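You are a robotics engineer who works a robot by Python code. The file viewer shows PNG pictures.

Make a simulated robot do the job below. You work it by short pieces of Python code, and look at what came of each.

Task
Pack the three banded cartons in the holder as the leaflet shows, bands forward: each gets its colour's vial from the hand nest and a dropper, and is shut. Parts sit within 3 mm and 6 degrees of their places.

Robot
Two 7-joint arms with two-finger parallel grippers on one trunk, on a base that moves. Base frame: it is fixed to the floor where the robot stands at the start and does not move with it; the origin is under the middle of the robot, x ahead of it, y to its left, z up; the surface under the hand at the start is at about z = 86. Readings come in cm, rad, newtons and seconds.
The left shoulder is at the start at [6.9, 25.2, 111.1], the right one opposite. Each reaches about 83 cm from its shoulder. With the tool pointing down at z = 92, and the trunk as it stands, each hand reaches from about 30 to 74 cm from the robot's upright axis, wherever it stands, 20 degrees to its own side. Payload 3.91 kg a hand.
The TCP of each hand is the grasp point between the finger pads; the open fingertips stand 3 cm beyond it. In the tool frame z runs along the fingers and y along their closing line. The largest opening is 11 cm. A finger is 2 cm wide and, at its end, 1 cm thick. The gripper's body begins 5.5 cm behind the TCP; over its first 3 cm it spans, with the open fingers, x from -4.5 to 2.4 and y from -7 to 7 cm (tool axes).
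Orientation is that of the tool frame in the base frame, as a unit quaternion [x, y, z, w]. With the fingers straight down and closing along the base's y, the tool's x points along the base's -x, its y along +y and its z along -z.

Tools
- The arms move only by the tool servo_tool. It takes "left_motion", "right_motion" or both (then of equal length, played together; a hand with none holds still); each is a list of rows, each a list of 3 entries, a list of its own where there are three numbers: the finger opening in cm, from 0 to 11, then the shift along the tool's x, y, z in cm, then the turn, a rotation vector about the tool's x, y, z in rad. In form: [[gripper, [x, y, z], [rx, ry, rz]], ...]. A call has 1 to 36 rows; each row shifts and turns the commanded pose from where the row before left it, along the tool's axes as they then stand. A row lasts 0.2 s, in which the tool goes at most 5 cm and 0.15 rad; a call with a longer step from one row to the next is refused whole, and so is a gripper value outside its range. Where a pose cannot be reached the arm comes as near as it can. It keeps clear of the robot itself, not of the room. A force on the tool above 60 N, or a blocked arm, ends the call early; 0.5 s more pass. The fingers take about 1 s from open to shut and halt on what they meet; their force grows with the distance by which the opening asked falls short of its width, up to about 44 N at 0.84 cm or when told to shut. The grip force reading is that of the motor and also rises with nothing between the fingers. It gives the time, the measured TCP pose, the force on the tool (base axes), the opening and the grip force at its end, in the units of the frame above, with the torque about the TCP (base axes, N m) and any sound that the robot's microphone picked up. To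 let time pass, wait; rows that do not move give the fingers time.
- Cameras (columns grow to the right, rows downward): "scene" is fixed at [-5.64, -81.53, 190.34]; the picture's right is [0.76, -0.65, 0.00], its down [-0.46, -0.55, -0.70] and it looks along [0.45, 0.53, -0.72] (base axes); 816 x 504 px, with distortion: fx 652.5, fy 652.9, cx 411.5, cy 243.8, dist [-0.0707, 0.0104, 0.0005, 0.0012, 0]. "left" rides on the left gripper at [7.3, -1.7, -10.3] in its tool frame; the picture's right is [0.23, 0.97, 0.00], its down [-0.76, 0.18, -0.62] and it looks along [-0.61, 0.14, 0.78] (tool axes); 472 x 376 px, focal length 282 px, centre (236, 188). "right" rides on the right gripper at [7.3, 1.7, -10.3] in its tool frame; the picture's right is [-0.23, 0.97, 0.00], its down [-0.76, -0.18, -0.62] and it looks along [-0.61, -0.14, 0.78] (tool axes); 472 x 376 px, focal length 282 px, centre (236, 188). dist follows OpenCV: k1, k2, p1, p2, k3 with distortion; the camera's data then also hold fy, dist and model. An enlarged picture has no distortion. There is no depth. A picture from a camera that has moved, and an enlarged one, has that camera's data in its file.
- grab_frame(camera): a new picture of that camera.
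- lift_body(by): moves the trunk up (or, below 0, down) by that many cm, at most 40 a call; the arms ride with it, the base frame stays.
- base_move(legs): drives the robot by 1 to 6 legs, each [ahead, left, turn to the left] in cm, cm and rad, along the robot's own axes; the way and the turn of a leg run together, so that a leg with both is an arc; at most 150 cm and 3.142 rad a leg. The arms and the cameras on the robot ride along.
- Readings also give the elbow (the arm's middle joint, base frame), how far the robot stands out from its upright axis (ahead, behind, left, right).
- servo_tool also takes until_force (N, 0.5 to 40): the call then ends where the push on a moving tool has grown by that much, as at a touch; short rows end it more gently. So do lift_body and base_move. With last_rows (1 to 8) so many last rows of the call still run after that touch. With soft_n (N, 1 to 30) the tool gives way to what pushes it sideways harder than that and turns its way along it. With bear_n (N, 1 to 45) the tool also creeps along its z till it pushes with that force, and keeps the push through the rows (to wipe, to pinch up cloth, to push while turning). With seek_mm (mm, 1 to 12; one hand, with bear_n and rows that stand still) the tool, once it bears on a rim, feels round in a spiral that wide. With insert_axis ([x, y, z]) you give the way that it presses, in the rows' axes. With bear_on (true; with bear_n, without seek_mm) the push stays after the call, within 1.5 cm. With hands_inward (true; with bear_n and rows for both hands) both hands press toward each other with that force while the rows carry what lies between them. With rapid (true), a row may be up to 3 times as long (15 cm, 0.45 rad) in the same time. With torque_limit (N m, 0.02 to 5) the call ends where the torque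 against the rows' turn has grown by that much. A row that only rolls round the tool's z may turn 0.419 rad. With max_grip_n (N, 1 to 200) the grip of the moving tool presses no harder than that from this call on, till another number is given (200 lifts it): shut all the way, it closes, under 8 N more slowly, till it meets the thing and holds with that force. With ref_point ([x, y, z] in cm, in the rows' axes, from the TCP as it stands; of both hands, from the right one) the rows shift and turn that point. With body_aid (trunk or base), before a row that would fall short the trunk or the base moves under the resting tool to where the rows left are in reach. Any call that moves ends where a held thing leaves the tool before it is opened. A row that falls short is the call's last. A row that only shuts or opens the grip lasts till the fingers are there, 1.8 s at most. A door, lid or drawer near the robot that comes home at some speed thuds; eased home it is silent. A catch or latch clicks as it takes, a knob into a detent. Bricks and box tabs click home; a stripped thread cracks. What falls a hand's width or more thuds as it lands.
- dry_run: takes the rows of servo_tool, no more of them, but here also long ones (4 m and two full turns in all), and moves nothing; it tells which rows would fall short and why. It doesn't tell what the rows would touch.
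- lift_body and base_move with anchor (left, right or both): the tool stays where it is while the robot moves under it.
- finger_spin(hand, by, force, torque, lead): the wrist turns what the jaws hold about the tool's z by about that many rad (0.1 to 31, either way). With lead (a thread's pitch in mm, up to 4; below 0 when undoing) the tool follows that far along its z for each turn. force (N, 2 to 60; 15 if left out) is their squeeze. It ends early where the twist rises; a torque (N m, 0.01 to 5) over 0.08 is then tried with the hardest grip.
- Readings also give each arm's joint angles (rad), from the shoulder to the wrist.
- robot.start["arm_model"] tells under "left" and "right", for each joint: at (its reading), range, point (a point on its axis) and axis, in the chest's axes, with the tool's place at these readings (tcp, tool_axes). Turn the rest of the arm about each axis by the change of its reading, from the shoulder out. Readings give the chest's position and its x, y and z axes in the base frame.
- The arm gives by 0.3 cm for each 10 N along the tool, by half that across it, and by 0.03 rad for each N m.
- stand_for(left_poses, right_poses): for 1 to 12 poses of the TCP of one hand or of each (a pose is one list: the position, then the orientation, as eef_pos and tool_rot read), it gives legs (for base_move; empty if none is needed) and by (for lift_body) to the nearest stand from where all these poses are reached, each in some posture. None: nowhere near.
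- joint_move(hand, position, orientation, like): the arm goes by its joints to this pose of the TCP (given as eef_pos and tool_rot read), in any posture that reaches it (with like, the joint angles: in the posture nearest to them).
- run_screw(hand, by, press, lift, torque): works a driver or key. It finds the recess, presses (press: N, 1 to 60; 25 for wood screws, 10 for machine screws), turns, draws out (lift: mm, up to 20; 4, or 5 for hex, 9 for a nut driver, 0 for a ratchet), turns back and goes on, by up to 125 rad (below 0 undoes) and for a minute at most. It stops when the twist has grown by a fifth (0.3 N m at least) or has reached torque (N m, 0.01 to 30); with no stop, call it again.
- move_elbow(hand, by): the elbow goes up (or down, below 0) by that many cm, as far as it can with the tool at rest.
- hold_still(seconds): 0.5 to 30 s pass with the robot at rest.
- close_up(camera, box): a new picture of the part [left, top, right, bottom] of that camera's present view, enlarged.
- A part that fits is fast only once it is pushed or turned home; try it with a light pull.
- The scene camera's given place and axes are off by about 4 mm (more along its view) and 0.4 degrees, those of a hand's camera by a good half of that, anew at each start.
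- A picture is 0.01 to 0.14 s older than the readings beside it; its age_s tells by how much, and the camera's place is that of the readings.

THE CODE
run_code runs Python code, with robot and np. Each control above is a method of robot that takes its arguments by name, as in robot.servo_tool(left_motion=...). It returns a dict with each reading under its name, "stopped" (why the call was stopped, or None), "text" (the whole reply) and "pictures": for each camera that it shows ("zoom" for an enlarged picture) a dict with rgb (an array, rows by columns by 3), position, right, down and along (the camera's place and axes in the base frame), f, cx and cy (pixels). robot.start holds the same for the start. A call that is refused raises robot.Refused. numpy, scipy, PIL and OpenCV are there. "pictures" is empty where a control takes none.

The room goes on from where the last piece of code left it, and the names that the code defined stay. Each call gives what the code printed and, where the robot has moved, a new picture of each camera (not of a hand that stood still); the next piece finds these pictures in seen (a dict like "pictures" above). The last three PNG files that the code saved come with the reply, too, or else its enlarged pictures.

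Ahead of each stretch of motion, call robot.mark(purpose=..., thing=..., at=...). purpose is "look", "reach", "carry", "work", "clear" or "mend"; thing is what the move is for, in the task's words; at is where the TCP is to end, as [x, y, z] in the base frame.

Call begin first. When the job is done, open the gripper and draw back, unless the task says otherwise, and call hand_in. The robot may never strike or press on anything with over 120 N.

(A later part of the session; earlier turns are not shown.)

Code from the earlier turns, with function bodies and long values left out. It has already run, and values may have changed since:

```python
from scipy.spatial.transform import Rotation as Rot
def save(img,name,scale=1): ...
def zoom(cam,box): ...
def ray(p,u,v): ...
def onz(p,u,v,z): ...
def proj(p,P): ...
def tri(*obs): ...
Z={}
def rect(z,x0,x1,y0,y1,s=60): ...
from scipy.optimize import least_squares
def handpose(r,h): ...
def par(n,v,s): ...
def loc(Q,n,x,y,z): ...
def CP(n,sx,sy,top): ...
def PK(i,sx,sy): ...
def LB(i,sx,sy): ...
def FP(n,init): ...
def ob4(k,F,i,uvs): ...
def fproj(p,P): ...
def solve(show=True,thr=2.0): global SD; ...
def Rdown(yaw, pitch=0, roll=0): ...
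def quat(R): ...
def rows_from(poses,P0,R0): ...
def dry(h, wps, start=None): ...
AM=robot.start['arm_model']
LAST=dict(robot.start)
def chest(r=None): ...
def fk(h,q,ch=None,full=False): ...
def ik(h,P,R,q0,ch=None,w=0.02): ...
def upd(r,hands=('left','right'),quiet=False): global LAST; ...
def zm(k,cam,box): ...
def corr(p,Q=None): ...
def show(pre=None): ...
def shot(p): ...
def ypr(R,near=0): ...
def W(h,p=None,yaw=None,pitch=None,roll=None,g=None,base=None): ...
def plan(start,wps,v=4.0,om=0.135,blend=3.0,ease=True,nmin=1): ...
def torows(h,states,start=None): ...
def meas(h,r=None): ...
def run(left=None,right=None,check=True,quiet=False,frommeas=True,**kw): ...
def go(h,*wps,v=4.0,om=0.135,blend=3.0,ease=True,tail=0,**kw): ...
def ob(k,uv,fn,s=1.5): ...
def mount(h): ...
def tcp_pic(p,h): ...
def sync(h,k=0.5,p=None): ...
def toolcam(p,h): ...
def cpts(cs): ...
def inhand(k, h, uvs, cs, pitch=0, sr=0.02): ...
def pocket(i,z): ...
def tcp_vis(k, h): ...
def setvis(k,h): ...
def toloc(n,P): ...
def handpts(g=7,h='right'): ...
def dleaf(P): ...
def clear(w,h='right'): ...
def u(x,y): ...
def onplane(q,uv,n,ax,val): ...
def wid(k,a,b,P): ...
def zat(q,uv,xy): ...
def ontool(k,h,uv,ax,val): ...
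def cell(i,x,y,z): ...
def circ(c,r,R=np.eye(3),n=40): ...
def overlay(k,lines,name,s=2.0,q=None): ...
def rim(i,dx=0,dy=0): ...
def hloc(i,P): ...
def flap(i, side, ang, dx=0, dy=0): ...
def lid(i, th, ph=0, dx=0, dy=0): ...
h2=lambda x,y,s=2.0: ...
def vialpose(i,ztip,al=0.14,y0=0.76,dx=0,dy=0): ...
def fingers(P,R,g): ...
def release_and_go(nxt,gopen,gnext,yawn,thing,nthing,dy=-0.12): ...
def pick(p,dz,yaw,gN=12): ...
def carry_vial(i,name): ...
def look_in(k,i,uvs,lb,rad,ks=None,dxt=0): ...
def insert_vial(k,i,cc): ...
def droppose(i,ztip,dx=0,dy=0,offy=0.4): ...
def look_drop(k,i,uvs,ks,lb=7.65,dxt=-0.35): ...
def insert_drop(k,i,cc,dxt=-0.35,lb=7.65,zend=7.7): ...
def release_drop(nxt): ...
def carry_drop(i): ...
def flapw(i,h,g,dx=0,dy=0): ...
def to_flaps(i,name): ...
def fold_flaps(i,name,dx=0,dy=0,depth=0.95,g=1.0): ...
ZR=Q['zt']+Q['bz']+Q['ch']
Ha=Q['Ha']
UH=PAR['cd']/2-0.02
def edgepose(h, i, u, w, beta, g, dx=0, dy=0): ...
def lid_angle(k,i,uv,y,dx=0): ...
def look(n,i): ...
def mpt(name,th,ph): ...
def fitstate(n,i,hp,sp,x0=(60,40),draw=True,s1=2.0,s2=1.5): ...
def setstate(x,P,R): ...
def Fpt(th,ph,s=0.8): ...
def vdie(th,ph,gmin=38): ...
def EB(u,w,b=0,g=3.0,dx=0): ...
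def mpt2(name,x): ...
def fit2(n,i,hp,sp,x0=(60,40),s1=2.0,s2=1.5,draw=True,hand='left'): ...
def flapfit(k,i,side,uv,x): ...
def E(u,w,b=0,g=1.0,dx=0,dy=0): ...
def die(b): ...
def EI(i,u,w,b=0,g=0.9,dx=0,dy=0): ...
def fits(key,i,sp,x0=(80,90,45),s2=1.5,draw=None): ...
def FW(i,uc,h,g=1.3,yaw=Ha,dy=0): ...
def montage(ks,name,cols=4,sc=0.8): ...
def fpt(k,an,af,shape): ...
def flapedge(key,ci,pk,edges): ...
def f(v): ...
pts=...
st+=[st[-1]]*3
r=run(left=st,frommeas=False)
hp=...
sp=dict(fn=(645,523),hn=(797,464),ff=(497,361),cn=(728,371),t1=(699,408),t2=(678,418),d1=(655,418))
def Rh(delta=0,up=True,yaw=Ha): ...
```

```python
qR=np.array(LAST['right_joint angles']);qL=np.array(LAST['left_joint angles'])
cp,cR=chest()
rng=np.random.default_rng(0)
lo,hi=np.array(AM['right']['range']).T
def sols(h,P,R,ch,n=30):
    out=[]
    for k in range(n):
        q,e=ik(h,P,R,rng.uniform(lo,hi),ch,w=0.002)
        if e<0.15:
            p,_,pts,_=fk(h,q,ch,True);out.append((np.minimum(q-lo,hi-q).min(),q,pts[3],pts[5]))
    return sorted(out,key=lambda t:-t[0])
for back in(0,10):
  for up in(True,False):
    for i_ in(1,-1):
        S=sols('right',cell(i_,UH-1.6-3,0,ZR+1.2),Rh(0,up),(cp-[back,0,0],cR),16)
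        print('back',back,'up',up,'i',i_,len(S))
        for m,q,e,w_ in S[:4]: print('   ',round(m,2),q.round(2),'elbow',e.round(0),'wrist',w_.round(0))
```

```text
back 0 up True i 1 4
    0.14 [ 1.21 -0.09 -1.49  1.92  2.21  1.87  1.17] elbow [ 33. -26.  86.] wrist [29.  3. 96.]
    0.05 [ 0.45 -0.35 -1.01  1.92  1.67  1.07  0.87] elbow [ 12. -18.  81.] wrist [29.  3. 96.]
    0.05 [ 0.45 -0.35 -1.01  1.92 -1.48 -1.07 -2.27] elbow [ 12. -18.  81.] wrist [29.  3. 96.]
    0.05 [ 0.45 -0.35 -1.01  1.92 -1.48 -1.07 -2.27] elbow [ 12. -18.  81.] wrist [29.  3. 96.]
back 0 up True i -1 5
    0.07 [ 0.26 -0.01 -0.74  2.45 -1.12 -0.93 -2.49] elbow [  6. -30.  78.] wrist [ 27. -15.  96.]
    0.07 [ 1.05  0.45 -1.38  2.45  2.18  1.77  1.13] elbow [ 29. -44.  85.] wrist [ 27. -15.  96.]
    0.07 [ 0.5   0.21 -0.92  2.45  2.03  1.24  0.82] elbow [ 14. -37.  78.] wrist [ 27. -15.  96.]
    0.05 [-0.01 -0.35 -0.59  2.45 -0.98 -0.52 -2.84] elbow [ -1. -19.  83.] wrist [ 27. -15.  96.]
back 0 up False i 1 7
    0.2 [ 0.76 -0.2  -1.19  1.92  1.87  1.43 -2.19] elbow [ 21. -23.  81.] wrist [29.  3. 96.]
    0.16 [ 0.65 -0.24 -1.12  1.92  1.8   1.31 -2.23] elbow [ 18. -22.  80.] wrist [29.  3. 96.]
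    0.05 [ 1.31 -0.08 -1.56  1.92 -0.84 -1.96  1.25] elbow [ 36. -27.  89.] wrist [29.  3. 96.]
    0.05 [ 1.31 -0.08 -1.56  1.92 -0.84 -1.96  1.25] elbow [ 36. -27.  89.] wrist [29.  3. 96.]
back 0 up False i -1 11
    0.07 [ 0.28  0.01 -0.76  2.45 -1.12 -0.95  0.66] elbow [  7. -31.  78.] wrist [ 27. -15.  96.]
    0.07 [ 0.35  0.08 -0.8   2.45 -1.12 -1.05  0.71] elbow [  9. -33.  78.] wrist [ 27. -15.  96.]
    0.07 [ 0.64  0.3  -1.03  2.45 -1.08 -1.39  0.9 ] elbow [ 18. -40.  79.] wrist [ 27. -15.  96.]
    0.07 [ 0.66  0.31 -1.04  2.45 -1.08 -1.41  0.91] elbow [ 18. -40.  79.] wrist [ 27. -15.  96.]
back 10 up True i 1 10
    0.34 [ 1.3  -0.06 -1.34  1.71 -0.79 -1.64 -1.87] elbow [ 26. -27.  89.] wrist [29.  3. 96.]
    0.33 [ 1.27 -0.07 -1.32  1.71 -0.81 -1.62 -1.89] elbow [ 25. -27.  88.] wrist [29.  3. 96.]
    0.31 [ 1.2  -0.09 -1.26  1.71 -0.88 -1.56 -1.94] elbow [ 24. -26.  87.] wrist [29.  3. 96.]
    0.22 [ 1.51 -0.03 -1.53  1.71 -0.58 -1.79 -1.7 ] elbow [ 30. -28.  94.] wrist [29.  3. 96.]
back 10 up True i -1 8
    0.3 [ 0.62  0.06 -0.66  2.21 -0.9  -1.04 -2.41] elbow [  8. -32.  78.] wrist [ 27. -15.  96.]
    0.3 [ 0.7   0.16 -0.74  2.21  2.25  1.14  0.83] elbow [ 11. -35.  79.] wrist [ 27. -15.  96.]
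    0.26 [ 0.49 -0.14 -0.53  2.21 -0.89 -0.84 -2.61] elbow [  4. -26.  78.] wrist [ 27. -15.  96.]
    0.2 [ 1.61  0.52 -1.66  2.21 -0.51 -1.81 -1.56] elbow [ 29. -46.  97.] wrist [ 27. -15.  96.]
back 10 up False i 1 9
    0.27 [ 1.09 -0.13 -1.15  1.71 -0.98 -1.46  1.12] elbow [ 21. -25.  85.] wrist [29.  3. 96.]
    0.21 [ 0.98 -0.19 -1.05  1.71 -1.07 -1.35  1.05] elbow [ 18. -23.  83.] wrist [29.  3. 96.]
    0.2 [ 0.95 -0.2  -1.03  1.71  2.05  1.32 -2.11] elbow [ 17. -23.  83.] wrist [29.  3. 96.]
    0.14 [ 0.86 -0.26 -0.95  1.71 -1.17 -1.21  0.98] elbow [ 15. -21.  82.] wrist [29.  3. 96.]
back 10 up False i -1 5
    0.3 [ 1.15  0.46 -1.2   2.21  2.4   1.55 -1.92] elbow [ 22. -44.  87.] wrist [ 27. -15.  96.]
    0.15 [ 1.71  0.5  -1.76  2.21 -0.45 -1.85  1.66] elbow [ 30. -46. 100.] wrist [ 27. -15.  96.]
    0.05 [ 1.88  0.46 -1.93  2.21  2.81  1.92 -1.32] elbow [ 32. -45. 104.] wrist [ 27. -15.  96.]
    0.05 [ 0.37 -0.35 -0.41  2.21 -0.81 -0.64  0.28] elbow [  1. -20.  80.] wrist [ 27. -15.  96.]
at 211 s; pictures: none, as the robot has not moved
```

```python
zm('st','scene',[230,180,630,500]);save(Z['st']['rgb'],'a.png',1.5)
def family(h,P,R,ch,n=24,seed=1):
    rng=np.random.default_rng(seed);out=[]
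    # sweep shoulder joint 1 as the free parameter
    for q0 in rng.uniform(lo,hi,(n,7)):
        q,e=ik(h,P,R,q0,ch,w=0.0005)
        if e<0.1: out.append(q)
    return out
def stance(bx,by,hd):
    Rz=Rot.from_euler('z',hd).as_matrix();b0=np.array([5.03,-6.7,0])
    return Rz@(cp-b0)+b0+[bx,by,0],Rz@cR
def best(h,P,R,ch,q0,zmin=None):
    def f(q):
        p,r_,pts,_=fk(h,q,ch,True);m=np.minimum(q-lo,hi-q)
        return np.r_[(p-P),20*Rot.from_matrix(r_@R.T).as_rotvec(),0.3*np.maximum(0,0.45-m)**2*4,0.002*(q-q0),0 if zmin is None else 0.01*max(0,zmin-pts[3][2])]
    s=least_squares(f,np.clip(q0,lo+.02,hi-.02),bounds=(lo,hi));q=s.x
    return q,np.linalg.norm(s.fun[:6]),np.minimum(q-lo,hi-q).min(),fk(h,q,ch,True)[2][3]
seeds={'flip':np.array([1.5,0.1,-1.5,1.8,-0.6,-1.7,-1.7]),'q5+':np.array([1.3,0.2,-1.3,1.9,2.3,1.6,1.3]),'high':np.array([2.6,0.8,-2.0,1.9,-2.6,1.7,2.3])}
for bx,by,hd in[(-10,0,0),(-14,0,0),(-14,-4,0),(-10,0,-.2),(-12,3,-.26),(-18,-5,0)]:
    ch=stance(bx,by,hd);print((bx,by,hd))
    for nm,q0 in seeds.items():
        o=[best('right',cell(i_,UH-u_-3,0,ZR+1.2),Rh(np.radians(3),True),ch,q0,100) for i_,u_ in((1,1.7),(-1,1.7),(-1,5))]
        print('  R',nm,[(round(e,2),round(m,2),el.round(0).tolist()) for q,e,m,el in o],o[0][0].round(2))
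    o=[best('left',EI(i_,u,w)[:3],Rdown(Ha+np.pi/2),ch,qL) for i_,u,w in((1,1,0),(-1,-2.5,4),(-1,1,0))]
    print('  L',[(round(e,2),round(m,2),round(q[3],2)) for q,e,m,el in o])
```

```text
(-10, 0, 0)
  R flip [(np.float64(0.0), np.float64(0.23), [29.0, -28.0, 93.0]), (np.float64(0.0), np.float64(0.24), [27.0, -46.0, 95.0]), (np.float64(0.0), np.float64(0.2), [25.0, -45.0, 91.0])] [ 1.48 -0.04 -1.48  1.72 -0.56 -1.78 -1.74]
  R q5+ [(np.float64(0.0), np.float64(0.25), [29.0, -28.0, 92.0]), (np.float64(0.0), np.float64(0.27), [26.0, -46.0, 93.0]), (np.float64(0.0), np.float64(0.2), [25.0, -45.0, 91.0])] [ 1.44 -0.04 -1.45  1.72  2.54  1.76  1.36]
  R high [(np.float64(0.01), np.float64(0.11), [33.0, -20.0, 117.0]), (np.float64(0.02), np.float64(0.04), [33.0, -30.0, 123.0]), (np.float64(0.02), np.float64(0.05), [33.0, -28.0, 123.0])] [ 2.32 -0.29 -2.22  1.72 -2.66  1.82  2.35]
  L [(np.float64(0.0), np.float64(0.5), np.float64(1.39)), (np.float64(0.03), np.float64(0.04), np.float64(0.5)), (np.float64(0.0), np.float64(0.21), np.float64(0.92))]
(-14, 0, 0)
  R flip [(np.float64(0.0), np.float64(0.27), [28.0, -28.0, 98.0]), (np.float64(0.0), np.float64(0.3), [26.0, -46.0, 99.0]), (np.float64(0.0), np.float64(0.25), [24.0, -46.0, 95.0])] [ 1.65 -0.03 -1.59  1.61 -0.37 -1.74 -1.57]
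  R q5+ [(np.float64(0.0), np.float64(0.28), [26.0, -28.0, 93.0]), (np.float64(0.0), np.float64(0.23), [23.0, -46.0, 93.0]), (np.float64(0.0), np.float64(0.26), [23.0, -46.0, 93.0])] [ 1.48 -0.04 -1.42  1.61  2.59  1.65  1.4 ]
  R high [(np.float64(0.0), np.float64(0.13), [29.0, -21.0, 117.0]), (np.float64(0.02), np.float64(0.04), [29.0, -32.0, 123.0]), (np.float64(0.02), np.float64(0.04), [29.0, -30.0, 123.0])] [ 2.31 -0.28 -2.25  1.61 -2.68  1.7   2.32]
  L [(np.float64(0.0), np.float64(0.48), np.float64(1.16)), (np.float64(1.97), np.float64(0.0), np.float64(0.34)), (np.float64(0.02), np.float64(0.07), np.float64(0.54))]
(-14, -4, 0)
  R flip [(np.float64(0.0), np.float64(0.25), [27.0, -28.0, 98.0]), (np.float64(0.0), np.float64(0.27), [27.0, -46.0, 97.0]), (np.float64(0.0), np.float64(0.23), [24.0, -46.0, 93.0])] [ 1.66 -0.15 -1.6   1.46 -0.36 -1.72 -1.56]
  R q5+ [(np.float64(0.0), np.float64(0.24), [25.0, -28.0, 94.0]), (np.float64(0.0), np.float64(0.24), [24.0, -46.0, 93.0]), (np.float64(0.0), np.float64(0.26), [24.0, -45.0, 92.0])] [ 1.49 -0.16 -1.43  1.46  2.59  1.64  1.43]
  R high [(np.float64(0.01), np.float64(0.06), [28.0, -23.0, 114.0]), (np.float64(0.01), np.float64(0.1), [29.0, -33.0, 122.0]), (np.float64(0.01), np.float64(0.11), [29.0, -31.0, 123.0])] [ 2.23 -0.34 -2.19  1.46 -2.71  1.69  2.22]
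  L [(np.float64(0.0), np.float64(0.48), np.float64(1.23)), (np.float64(0.36), np.float64(0.0), np.float64(0.23)), (np.float64(0.0), np.float64(0.25), np.float64(0.82))]
(-10, 0, -0.2)
  R flip [(np.float64(0.0), np.float64(0.16), [27.0, -28.0, 97.0]), (np.float64(0.0), np.float64(0.32), [25.0, -46.0, 99.0]), (np.float64(0.0), np.float64(0.26), [24.0, -46.0, 96.0])] [ 1.62 -0.24 -1.64  1.54 -0.39 -1.69 -1.59]
  R q5+ [(np.float64(0.0), np.float64(0.16), [24.0, -28.0, 94.0]), (np.float64(0.0), np.float64(0.23), [22.0, -45.0, 93.0]), (np.float64(0.0), np.float64(0.25), [22.0, -46.0, 93.0])] [ 1.48 -0.24 -1.52  1.54  2.59  1.62  1.41]
  R high [(np.float64(0.06), np.float64(0.0), [29.0, -24.0, 113.0]), (np.float64(0.01), np.float64(0.08), [28.0, -31.0, 123.0]), (np.float64(0.01), np.float64(0.11), [28.0, -30.0, 123.0])] [ 2.17 -0.4  -2.09  1.55 -2.86  1.72  2.14]
  L [(np.float64(0.0), np.float64(0.51), np.float64(1.65)), (np.float64(0.0), np.float64(0.44), np.float64(1.04)), (np.float64(0.0), np.float64(0.51), np.float64(1.27))]
(-12, 3, -0.26)
  R flip [(np.float64(0.0), np.float64(0.18), [24.0, -28.0, 98.0]), (np.float64(0.0), np.float64(0.47), [21.0, -45.0, 100.0]), (np.float64(0.0), np.float64(0.37), [20.0, -46.0, 100.0])] [ 1.66 -0.22 -1.66  1.52 -0.35 -1.59 -1.56]
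  R q5+ [(np.float64(0.0), np.float64(0.18), [21.0, -27.0, 94.0]), (np.float64(0.0), np.float64(0.21), [17.0, -44.0, 92.0]), (np.float64(0.0), np.float64(0.22), [17.0, -45.0, 93.0])] [ 1.47 -0.22 -1.49  1.52  2.6   1.51  1.41]
  R high [(np.float64(0.02), np.float64(0.0), [26.0, -23.0, 114.0]), (np.float64(0.02), np.float64(0.02), [24.0, -30.0, 124.0]), (np.float64(0.02), np.float64(0.04), [24.0, -29.0, 124.0])] [ 2.21 -0.4  -2.14  1.53 -2.86  1.61  2.18]
  L [(np.float64(0.0), np.float64(0.5), np.float64(1.58)), (np.float64(0.0), np.float64(0.43), np.float64(0.88)), (np.float64(0.0), np.float64(0.49), np.float64(1.15))]
(-18, -5, 0)
  R flip [(np.float64(0.0), np.float64(0.2), [24.0, -28.0, 100.0]), (np.float64(0.0), np.float64(0.35), [24.0, -46.0, 100.0]), (np.float64(0.0), np.float64(0.27), [23.0, -46.0, 98.0])] [ 1.7  -0.2  -1.6   1.29 -0.31 -1.59 -1.52]
  R q5+ [(np.float64(0.0), np.float64(0.19), [21.0, -27.0, 95.0]), (np.float64(0.0), np.float64(0.23), [20.0, -45.0, 92.0]), (np.float64(0.0), np.float64(0.24), [20.0, -45.0, 93.0])] [ 1.52 -0.21 -1.38  1.29  2.59  1.51  1.45]
  R high [(np.float64(0.01), np.float64(0.03), [24.0, -23.0, 113.0]), (np.float64(0.01), np.float64(0.1), [25.0, -34.0, 121.0]), (np.float64(0.01), np.float64(0.12), [25.0, -33.0, 122.0])] [ 2.2  -0.37 -2.2   1.29 -2.73  1.56  2.17]
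  L [(np.float64(0.0), np.float64(0.46), np.float64(0.98)), (np.float64(2.53), np.float64(0.02), np.float64(0.19)), (np.float64(0.04), np.float64(0.08), np.float64(0.36))]
at 211 s; pictures: a.png
```

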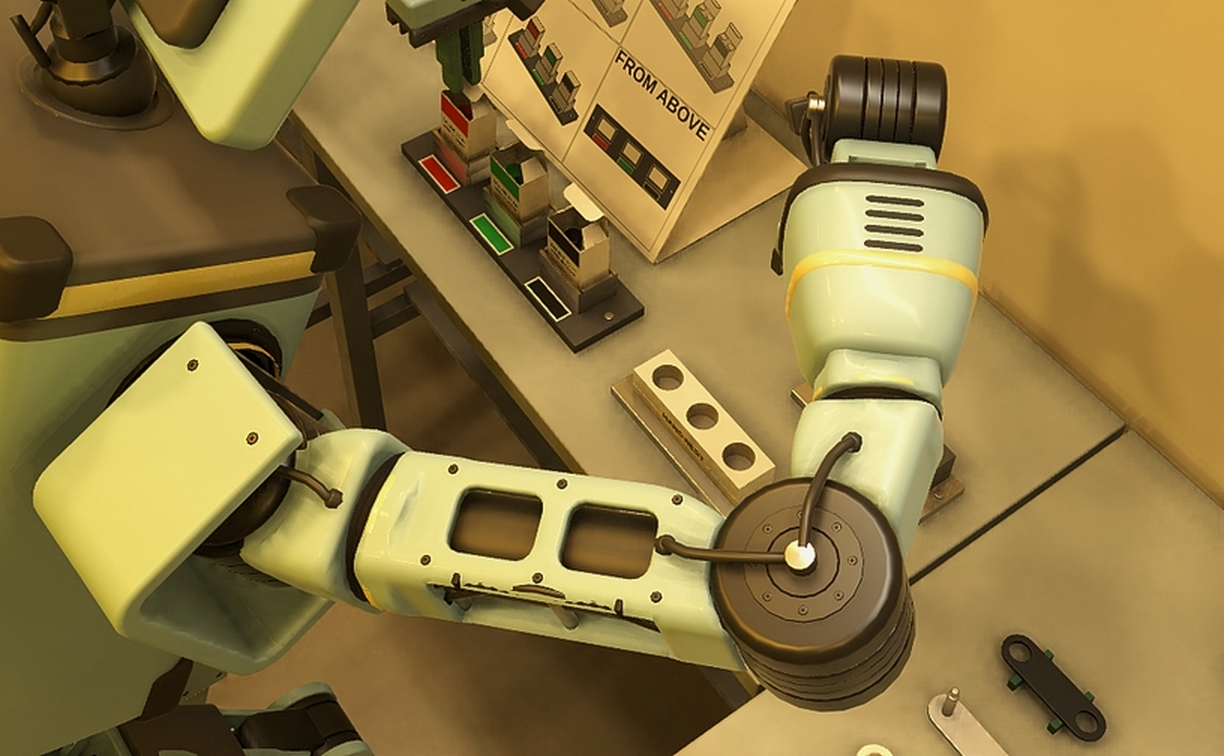

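```python
q=corr(Z['st'])
for uv in[(300,115),(590,475),(680,755),(755,692),(915,580),(1125,428)]: print(uv,onz(q,[h2(*uv,1.5)],86.0).round(1))
for uv in[(668,350),(775,462)]: print('nest top',onz(q,[h2(*uv,1.5)],89.0).round(1))
fr=robot.grab_frame(camera='scene')['pictures']['scene'];save(fr['rgb'],'a.png',1.6)
save(robot.start['pictures']['scene']['rgb'],'b.png',1.6)
print(robot.start['text'][:1500])
for bx,by,hd in[(-10,2,-.12),(-11,2,-.16),(-11,4,-.2),(-9,2,-.15),(-12,2,-.2)]:
    ch=stance(bx,by,hd);print((bx,by,hd))
    o=[best('right',cell(i_,UH-u_-3,0,ZR+w_),Rh(np.radians(3),True),ch,seeds['flip'],100) for i_,u_,w_ in((1,1.7,1.1),(1,5,3),(-1,1.7,1.1),(-1,5,3))]
    print('  R',[(float(round(m,2)),el.round(0).tolist()) for q,e,m,el in o],o[0][0].round(2))
    o=[best('left',EI(i_,u,w)[:3],Rdown(Ha+np.pi/2),ch,qL) for i_,u,w in((1,1,0),(-1,-2.5,4),(-1,1,0))]
    print('  L',[(float(round(e,2)),float(round(m,2)),float(round(q[3],2))) for q,e,m,el in o])
```

```text
Traceback (most recent call last):
  File "code143", line 2, in <module>
    for uv in[(300,115),(590,475),(680,755),(755,692),(915,580),(1125,428)]: print(uv,onz(q,[h2(*uv,1.5)],86.0).round(1))
                                                                                      ~~~^^^^^^^^^^^^^^^^^^^^^^
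TypeError: onz() missing 1 required positional argument: 'z'
at 211 s; pictures: none, as the robot has not moved
```

```python
q=corr(Z['st'])
for uv in[(300,115),(590,475),(680,755),(755,692),(915,580),(1125,428)]: print(uv,np.round(onz(q,*h2(*uv,1.5),86.0),1))
for uv in[(668,350),(775,462)]: print('nest top',np.round(onz(q,*h2(*uv,1.5),89.0),1))
fr=robot.grab_frame(camera='scene')['pictures']['scene'];save(fr['rgb'],'a.png',1.6)
save(robot.start['pictures']['scene']['rgb'],'b.png',1.6)
print(robot.start['text'][:1500])
for bx,by,hd in[(-10,2,-.12),(-11,2,-.16),(-11,4,-.2),(-9,2,-.15),(-12,2,-.2)]:
    ch=stance(bx,by,hd);print((bx,by,hd))
    o=[best('right',cell(i_,UH-u_-3,0,ZR+w_),Rh(np.radians(3),True),ch,seeds['flip'],100) for i_,u_,w_ in((1,1.7,1.1),(1,5,3),(-1,1.7,1.1),(-1,5,3))]
    print('  R',[(float(round(m,2)),el.round(0).tolist()) for q,e,m,el in o],o[0][0].round(2))
    o=[best('left',EI(i_,u,w)[:3],Rdown(Ha+np.pi/2),ch,qL) for i_,u,w in((1,1,0),(-1,-2.5,4),(-1,1,0))]
    print('  L',[(float(round(e,2)),float(round(m,2)),float(round(q[3],2))) for q,e,m,el in o])
```

```text
(300, 115) [42.4 17.1 86. ]
(590, 475) [ 37.7 -32.1  86. ]
(680, 755) [ 28.  -53.1  86. ]
(755, 692) [ 35.1 -53.2  86. ]
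(915, 580) [ 50.5 -54.7  86. ]
(1125, 428) [ 73.9 -56.7  86. ]
nest top [ 49.1 -28.6  89. ]
nest top [ 48.2 -41.9  89. ]
time_s: 0.0
left_eef_pos: [43.19, 2.31, 122.31]
left_tool_rot: [-0.001, 1.0, -0.001, 0.001]
left_ft_force: [0.0, 0.6, -0.3]
left_moment: [0.01, 0.02, 0.04]
left_gripper_width: 10.98
left_grasp_force: 0.0
left_joint angles: [2.623, 0.211, -1.358, 1.422, -1.056, 1.937, -1.775]
left_elbow: [34.68, 29.38, 128.92]
right_eef_pos: [32.7, -40.6, 116.18]
right_tool_rot: [0.0, 1.0, 0.0, 0.0]
right_ft_force: [0.2, -1.0, -0.3]
right_moment: [-0.02, -0.04, -0.01]
right_gripper_width: 10.98
right_grasp_force: 0.0
right_joint angles: [0.66, 1.974, 0.396, 2.047, -0.939, 1.834, -2.527]
right_elbow: [7.53, -55.61, 125.53]
trunk travel left (down, up): [-37.5, 13.9]
robot x, y, heading: [-0.03, -0.26, -0.004]
stands out: [47.7, 30.0, 36.3, 63.3]
chest position: [5.16, -0.06, 112.01]
chest axes: [[0.8749, 0.0, -0.4843], [0.0, 1.0, 0.0], [0.4843, 0.0, 0.8749]]
(-10, 2, -0.12)
  R [(0.26, [29.0, -28.0, 96.0]), (0.23, [26.0, -27.0, 93.0]), (0.3, [26.0, -46.0, 99.0]), (0.23, [24.0, -46.0, 95.0])] [ 1.61 -0.1  -1.62  1.68 -0.42 -1.75 -1.61]
  L [(0.0, 0.51, 1.51), (0.0, 0.24, 0.75), (0.0, 0.35, 1.05)]
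(-11, 2, -0.16)
  R [(0.26, [27.0, -28.0, 98.0]), (0.24, [26.0, -28.0, 95.0]), (0.35, [24.0, -46.0, 100.0]), (0.27, [23.0, -46.0, 97.0])] [ 1.66 -0.14 -1.66  1.62 -0.35 -1.71 -1.56]
  L [(0.0, 0.51, 1.52), (0.0, 0.29, 0.77), (0.0, 0.4, 1.07)]
(-11, 4, -0.2)
  R [(0.28, [27.0, -28.0, 99.0]), (0.25, [25.0, -28.0, 96.0]), (0.41, [22.0, -46.0, 100.0]), (0.29, [22.0, -46.0, 99.0])] [ 1.69 -0.13 -1.68  1.64 -0.33 -1.69 -1.54]
  L [(0.0, 0.51, 1.53), (0.0, 0.29, 0.75), (0.0, 0.4, 1.05)]
(-9, 2, -0.15)
  R [(0.25, [29.0, -28.0, 96.0]), (0.22, [26.0, -27.0, 92.0]), (0.29, [26.0, -46.0, 98.0]), (0.22, [24.0, -46.0, 95.0])] [ 1.59 -0.13 -1.62  1.68 -0.43 -1.75 -1.63]
  L [(0.0, 0.52, 1.6), (0.0, 0.33, 0.9), (0.0, 0.41, 1.16)]
(-12, 2, -0.2)
  R [(0.21, [25.0, -28.0, 98.0]), (0.21, [25.0, -28.0, 97.0]), (0.4, [22.0, -46.0, 100.0]), (0.31, [22.0, -46.0, 99.0])] [ 1.67 -0.19 -1.66  1.55 -0.34 -1.65 -1.55]
  L [(0.0, 0.5, 1.52), (0.0, 0.35, 0.79), (0.0, 0.45, 1.09)]
at 211 s; pictures: a.png, b.png
```

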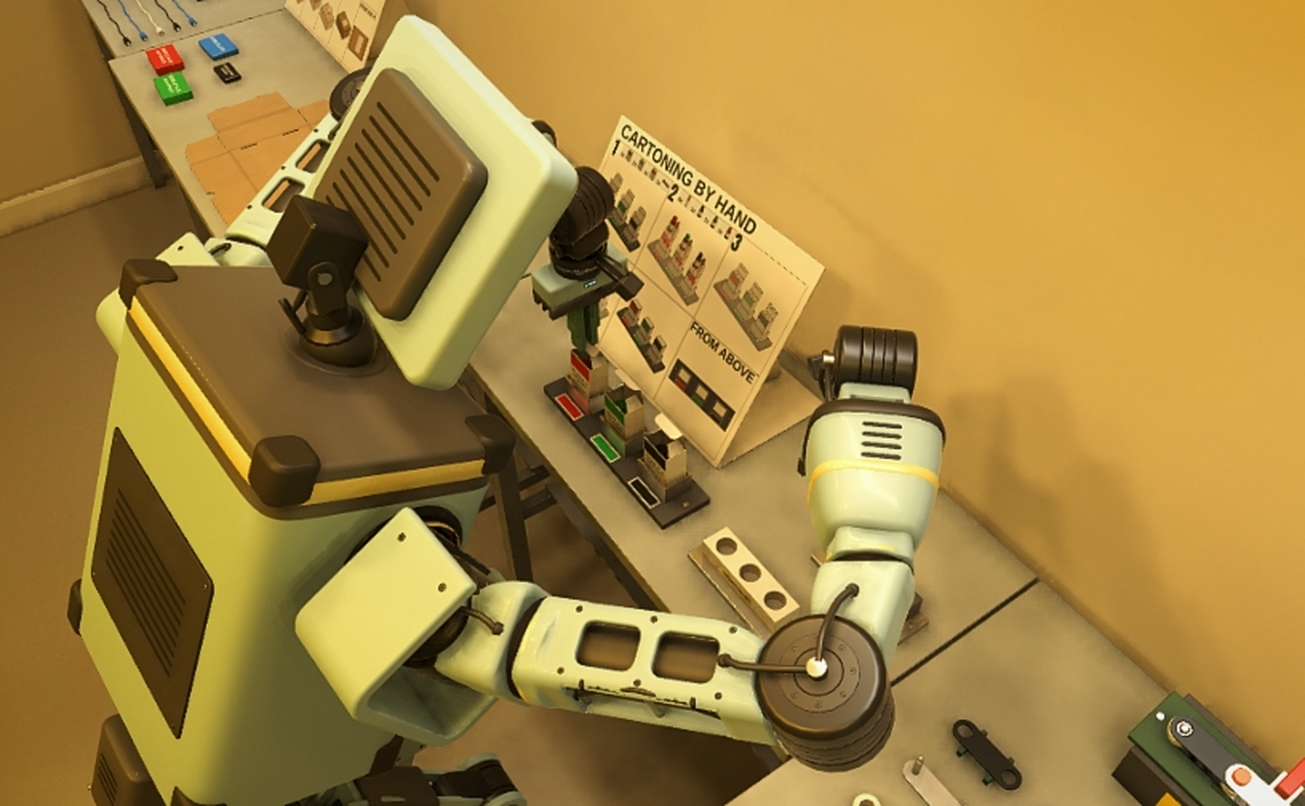

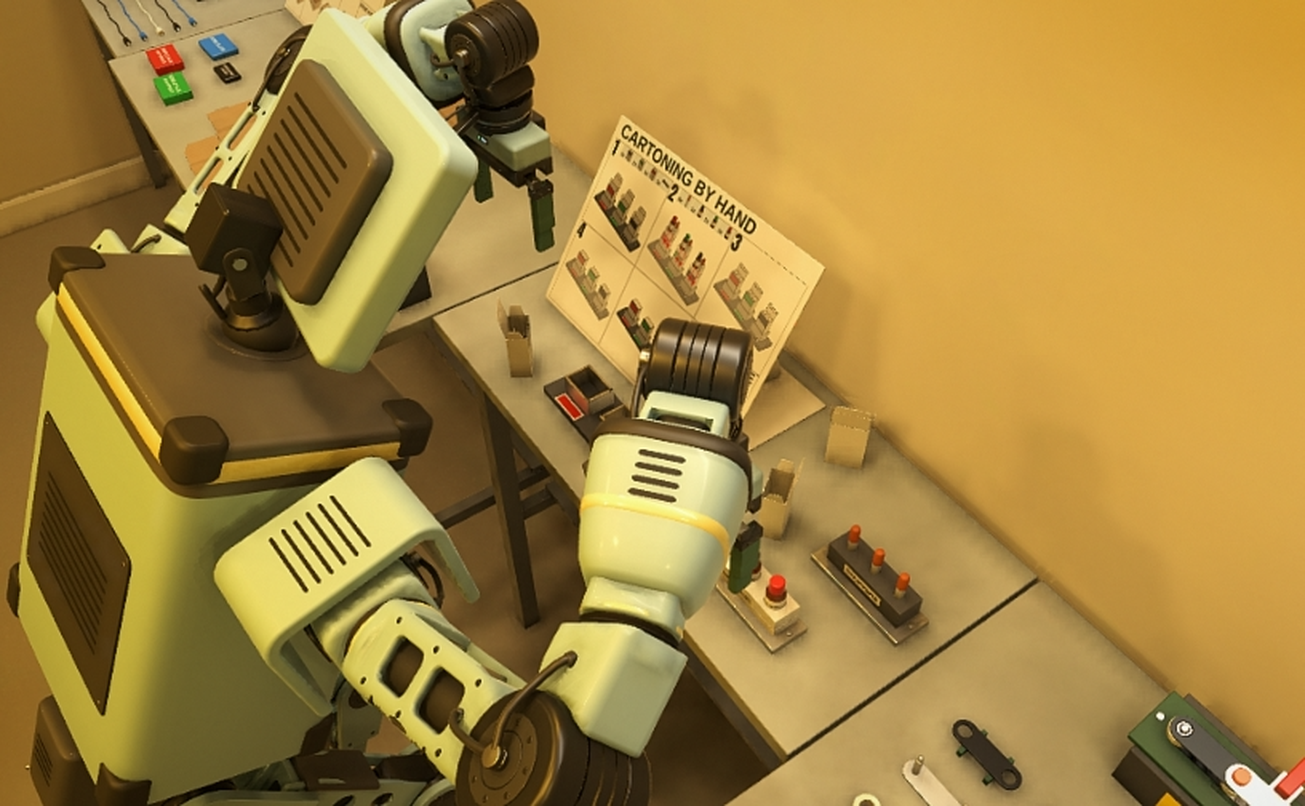

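```python
montage(['l1','l2','l3','r1','r2','r3'],'a.png',3,1.0)
montage(['s1','s2','s3','sc'],'b.png',2,0.9)
```

```text
at 211 s; pictures: a.png, b.png
```

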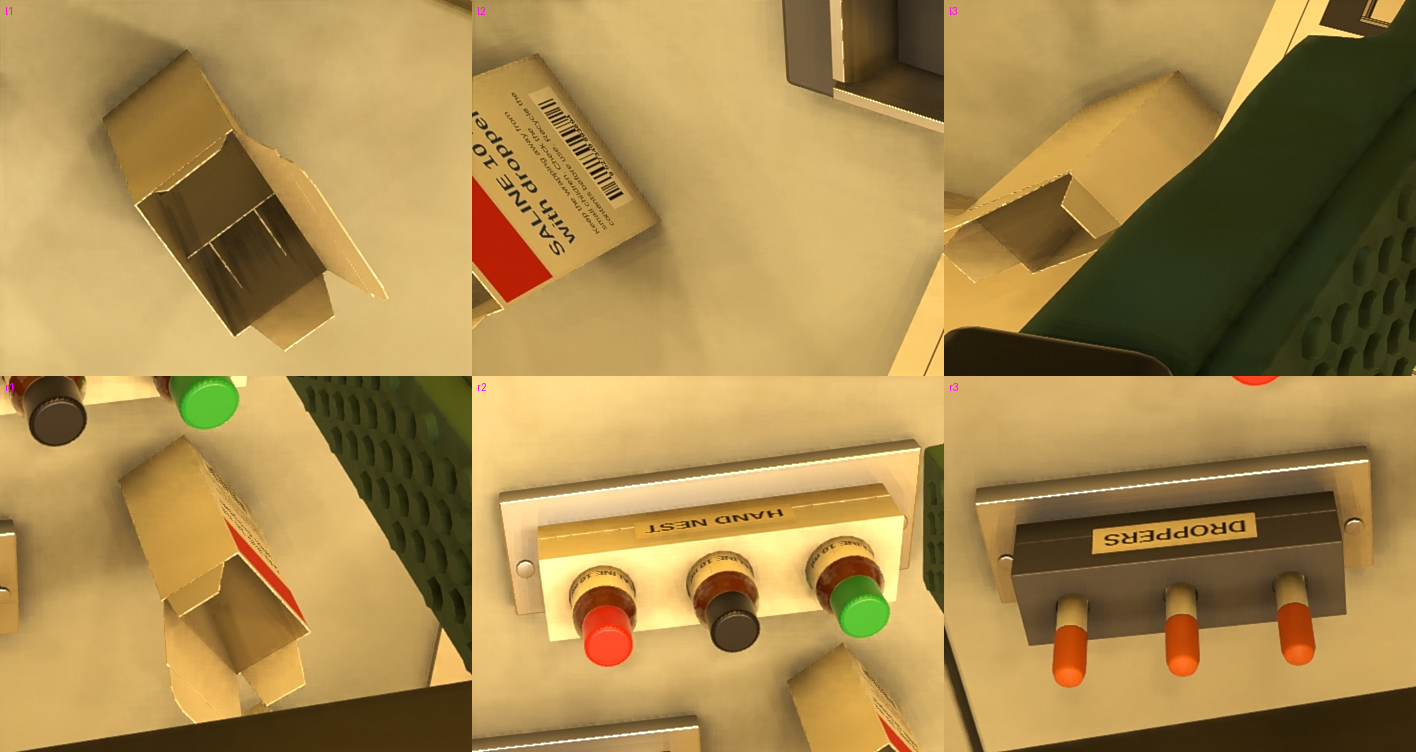

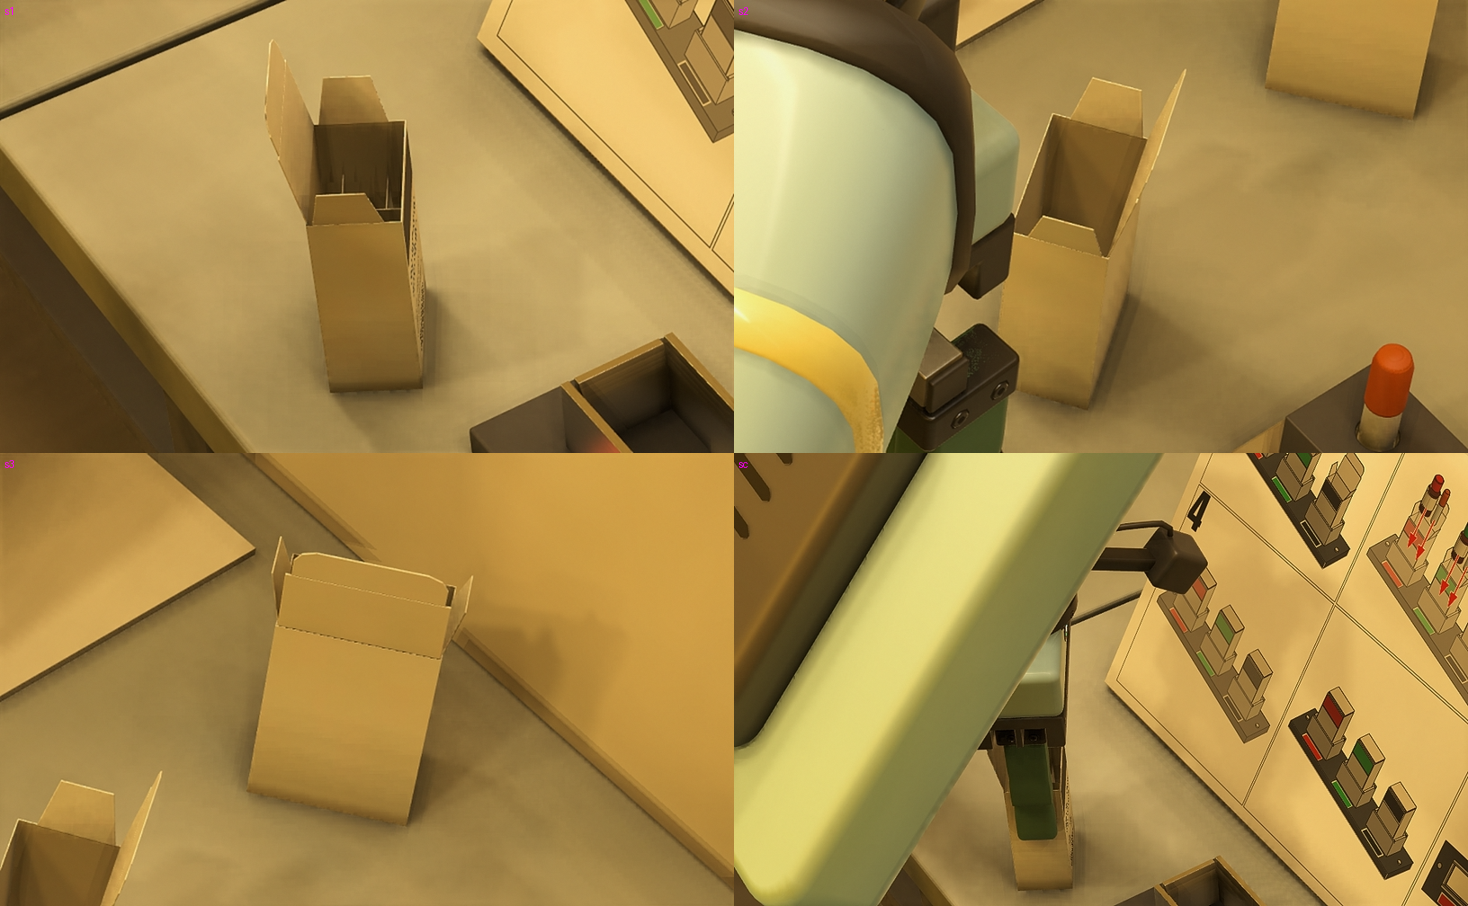

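```python
zm('lf3','scene',[430,140,510,220]);save(Z['lf3']['rgb'],'a.png',1.5)
zm('lf4','left',[0,0,160,220]);save(Z['lf4']['rgb'],'b.png',2)
save(Z['lf1']['rgb'],'c.png',2)
```

```text
at 211 s; pictures: a.png, b.png, c.png
```

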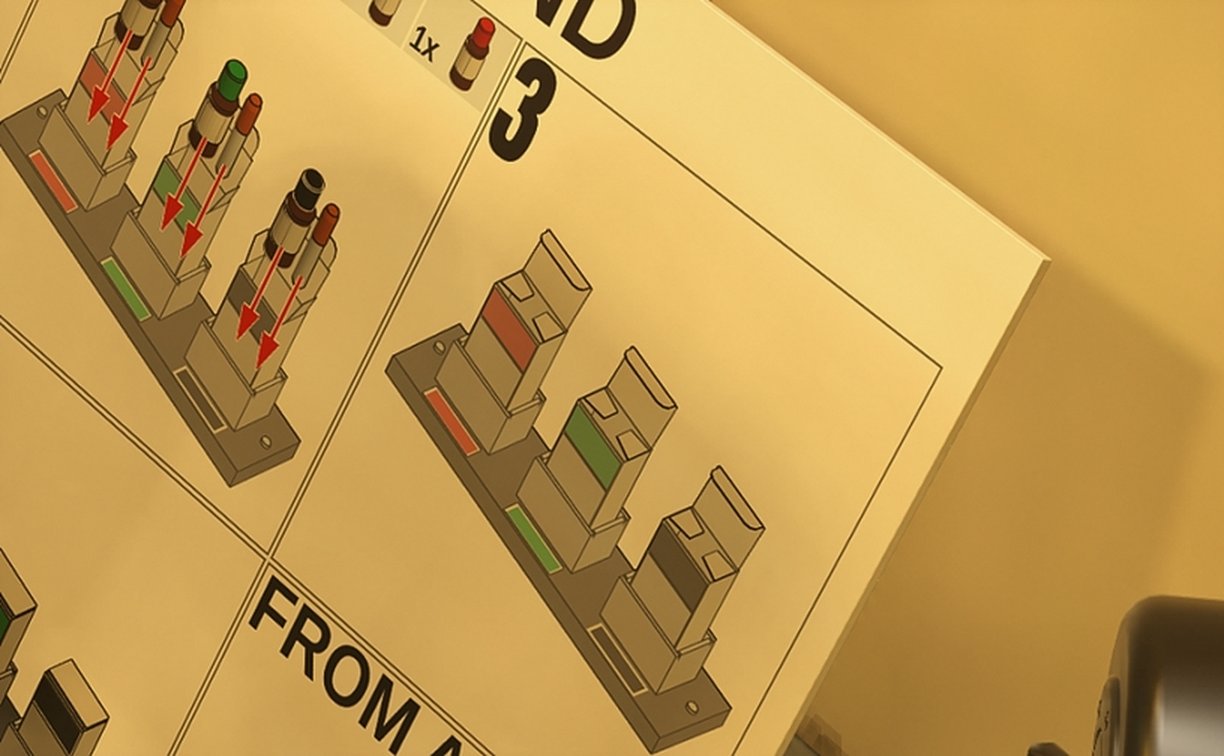

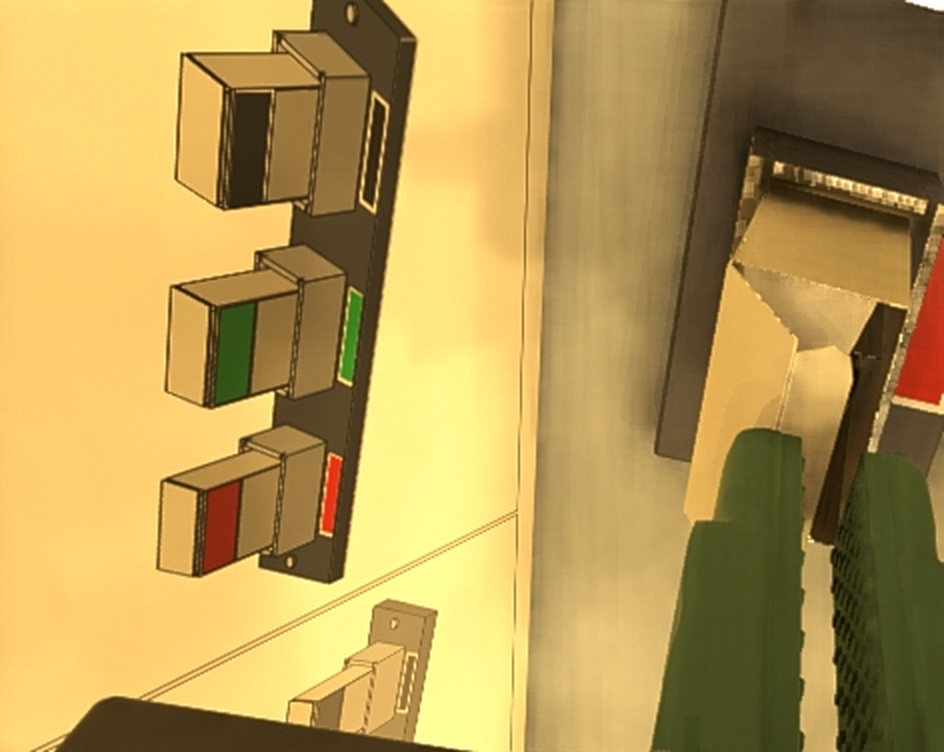

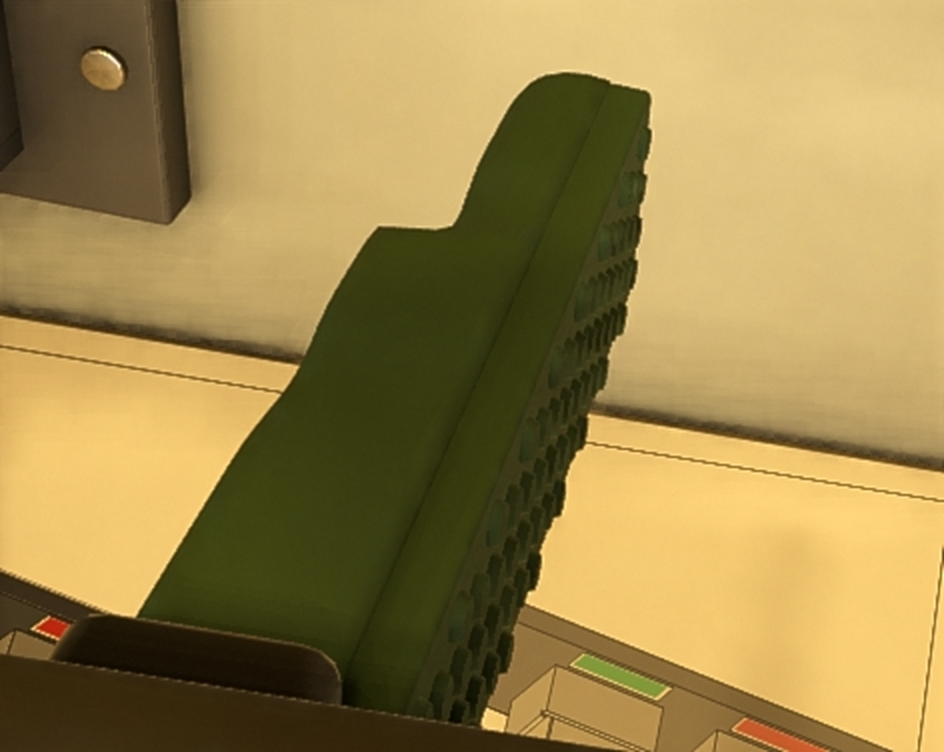

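```python
st=[EI(1,u,w,dy=0.05) for u,w in[(1.8,2.35),(1.8,2.55),(1.8,2.75),(1.75,3.0),(1.65,3.4),(1.5,3.9),(1.3,4.3)]]
robot.mark(purpose='mend',thing='red carton lid',at=st[-1][:3].tolist())
r=run(left=st,frommeas=False)
look(53,1);save(Z['l53']['rgb'],'a.png',2);save(Z['sc53']['rgb'],'b.png',1.5)
```

```text
stopped: None t 213.2
left [ 51.26   0.67 101.89] yaw/pitch/roll [1.485, -0.001, 0.001] F [-0.2, 1.0, -0.2] M [0.0, 0.01, -0.01] g 0.81 0.1 q [2.412, 0.449, -1.691, 1.813, -1.267, 1.527, -0.319]
  | left joints allow a turn about the tool's z of: [2.618, -3.665]
  err left [-0.024, 0.035, -0.031, 0.005, -0.001, 0.001] rows 7
left pic-cmd [-0.012, 0.026, -0.005, 0.004, -0.0, -0.001] read-cmd [-0.024, 0.035, -0.031, 0.005, -0.001, 0.001]
O [2.27 4.29 0.07] F [1.27 4.29 0.07] B [0.46 4.3  0.08]
at 213 s; pictures: scene, left, a.png, b.png
```

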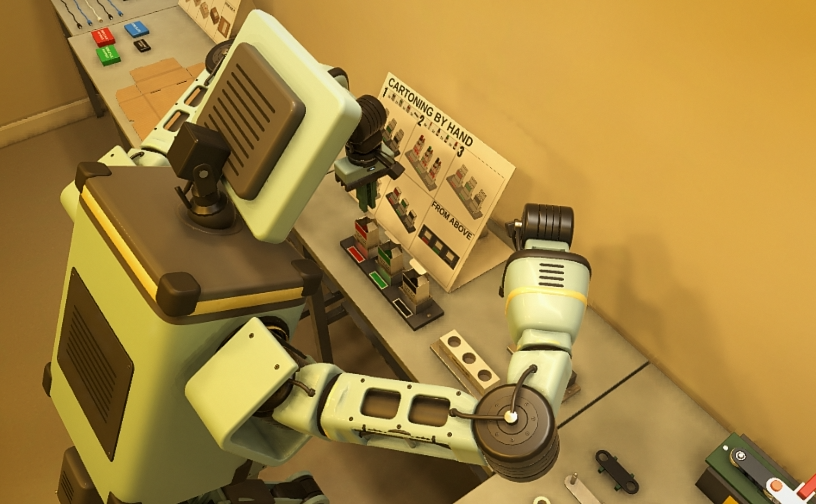

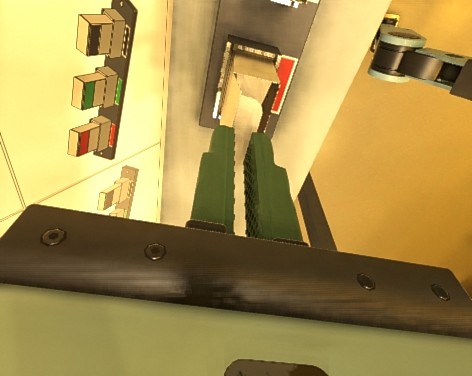

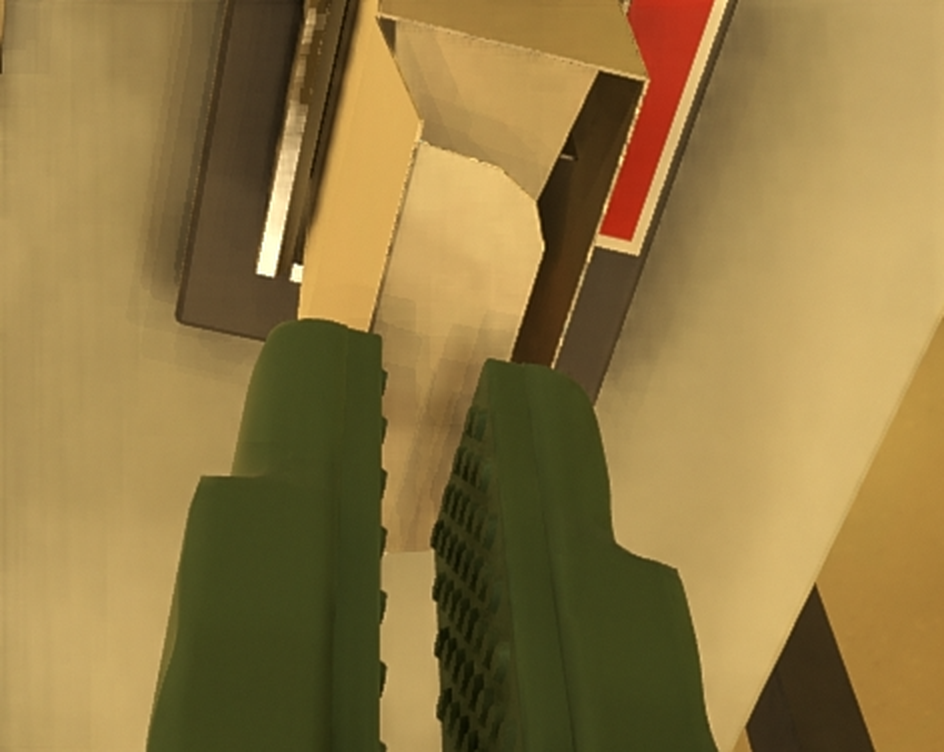

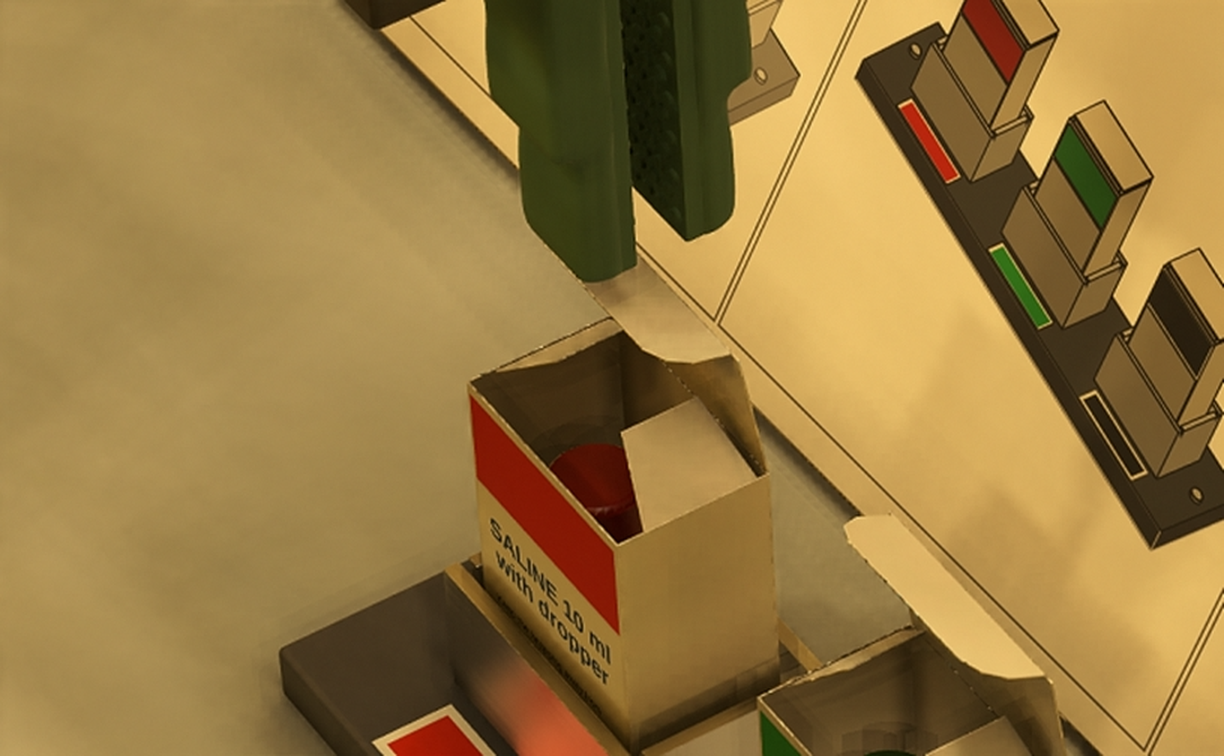

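```python
hp=dict(hn=(378,17),fn=(648,79),cn=(422,120),t0=(420,141),t1=(502,169),t2=(537,202),t3=(544,245),d0=(598,70))
sp=dict(fn=(616,544),hn=(767,473),ff=(468,384),cn=(735,357),t1=(690,362),t2=(663,360),d1=(621,433),d2=(696,396))
x,P,R=fit2(53,1,hp,sp,x0=(80,60),draw=False)
hp=dict(hn=(449,47),fn=(718,107),cn=(443,146),t0=(441,166),t1=(500,202),t2=(525,237),t3=(528,280),d0=(668,100),d1=(604,243))
sp=dict(fn=(622,541),hn=(772,470),ff=(473,380),cn=(773,340),d1=(626,430),d2=(702,395))
fit2(51,1,hp,sp,x0=(94,52),draw=False);
montage(['l31','l32','l33','l34','l35','l36'],'a.png',3,1.0)
```

```text
theta 82.6 phi 66.3 flap 55.0 tilt -0.7 carton [-0.1   0.07  0.01] cam [-0.11  0.05 -0.01] res 1.5
O [2.38 4.28] F [1.38 4.28] B [0.57 4.28] hn [0.08 0.03] fn [ 3.01 -0.  ] cn [0.5  2.87] t3 [1.85 3.25] (pocket frame)
theta 94.0 phi 47.0 flap 51.6 tilt -0.0 carton [-0.    0.08 -0.01] cam [-0.13  0.02 -0.01] res 2.3
O [1.42 4.24] F [0.42 4.24] B [-0.39  4.24] hn [-0.04 -0.01] fn [ 2.89 -0.01] cn [-0.22  2.86] t3 [0.74 3.88] (pocket frame)
at 213 s; pictures: a.png
```

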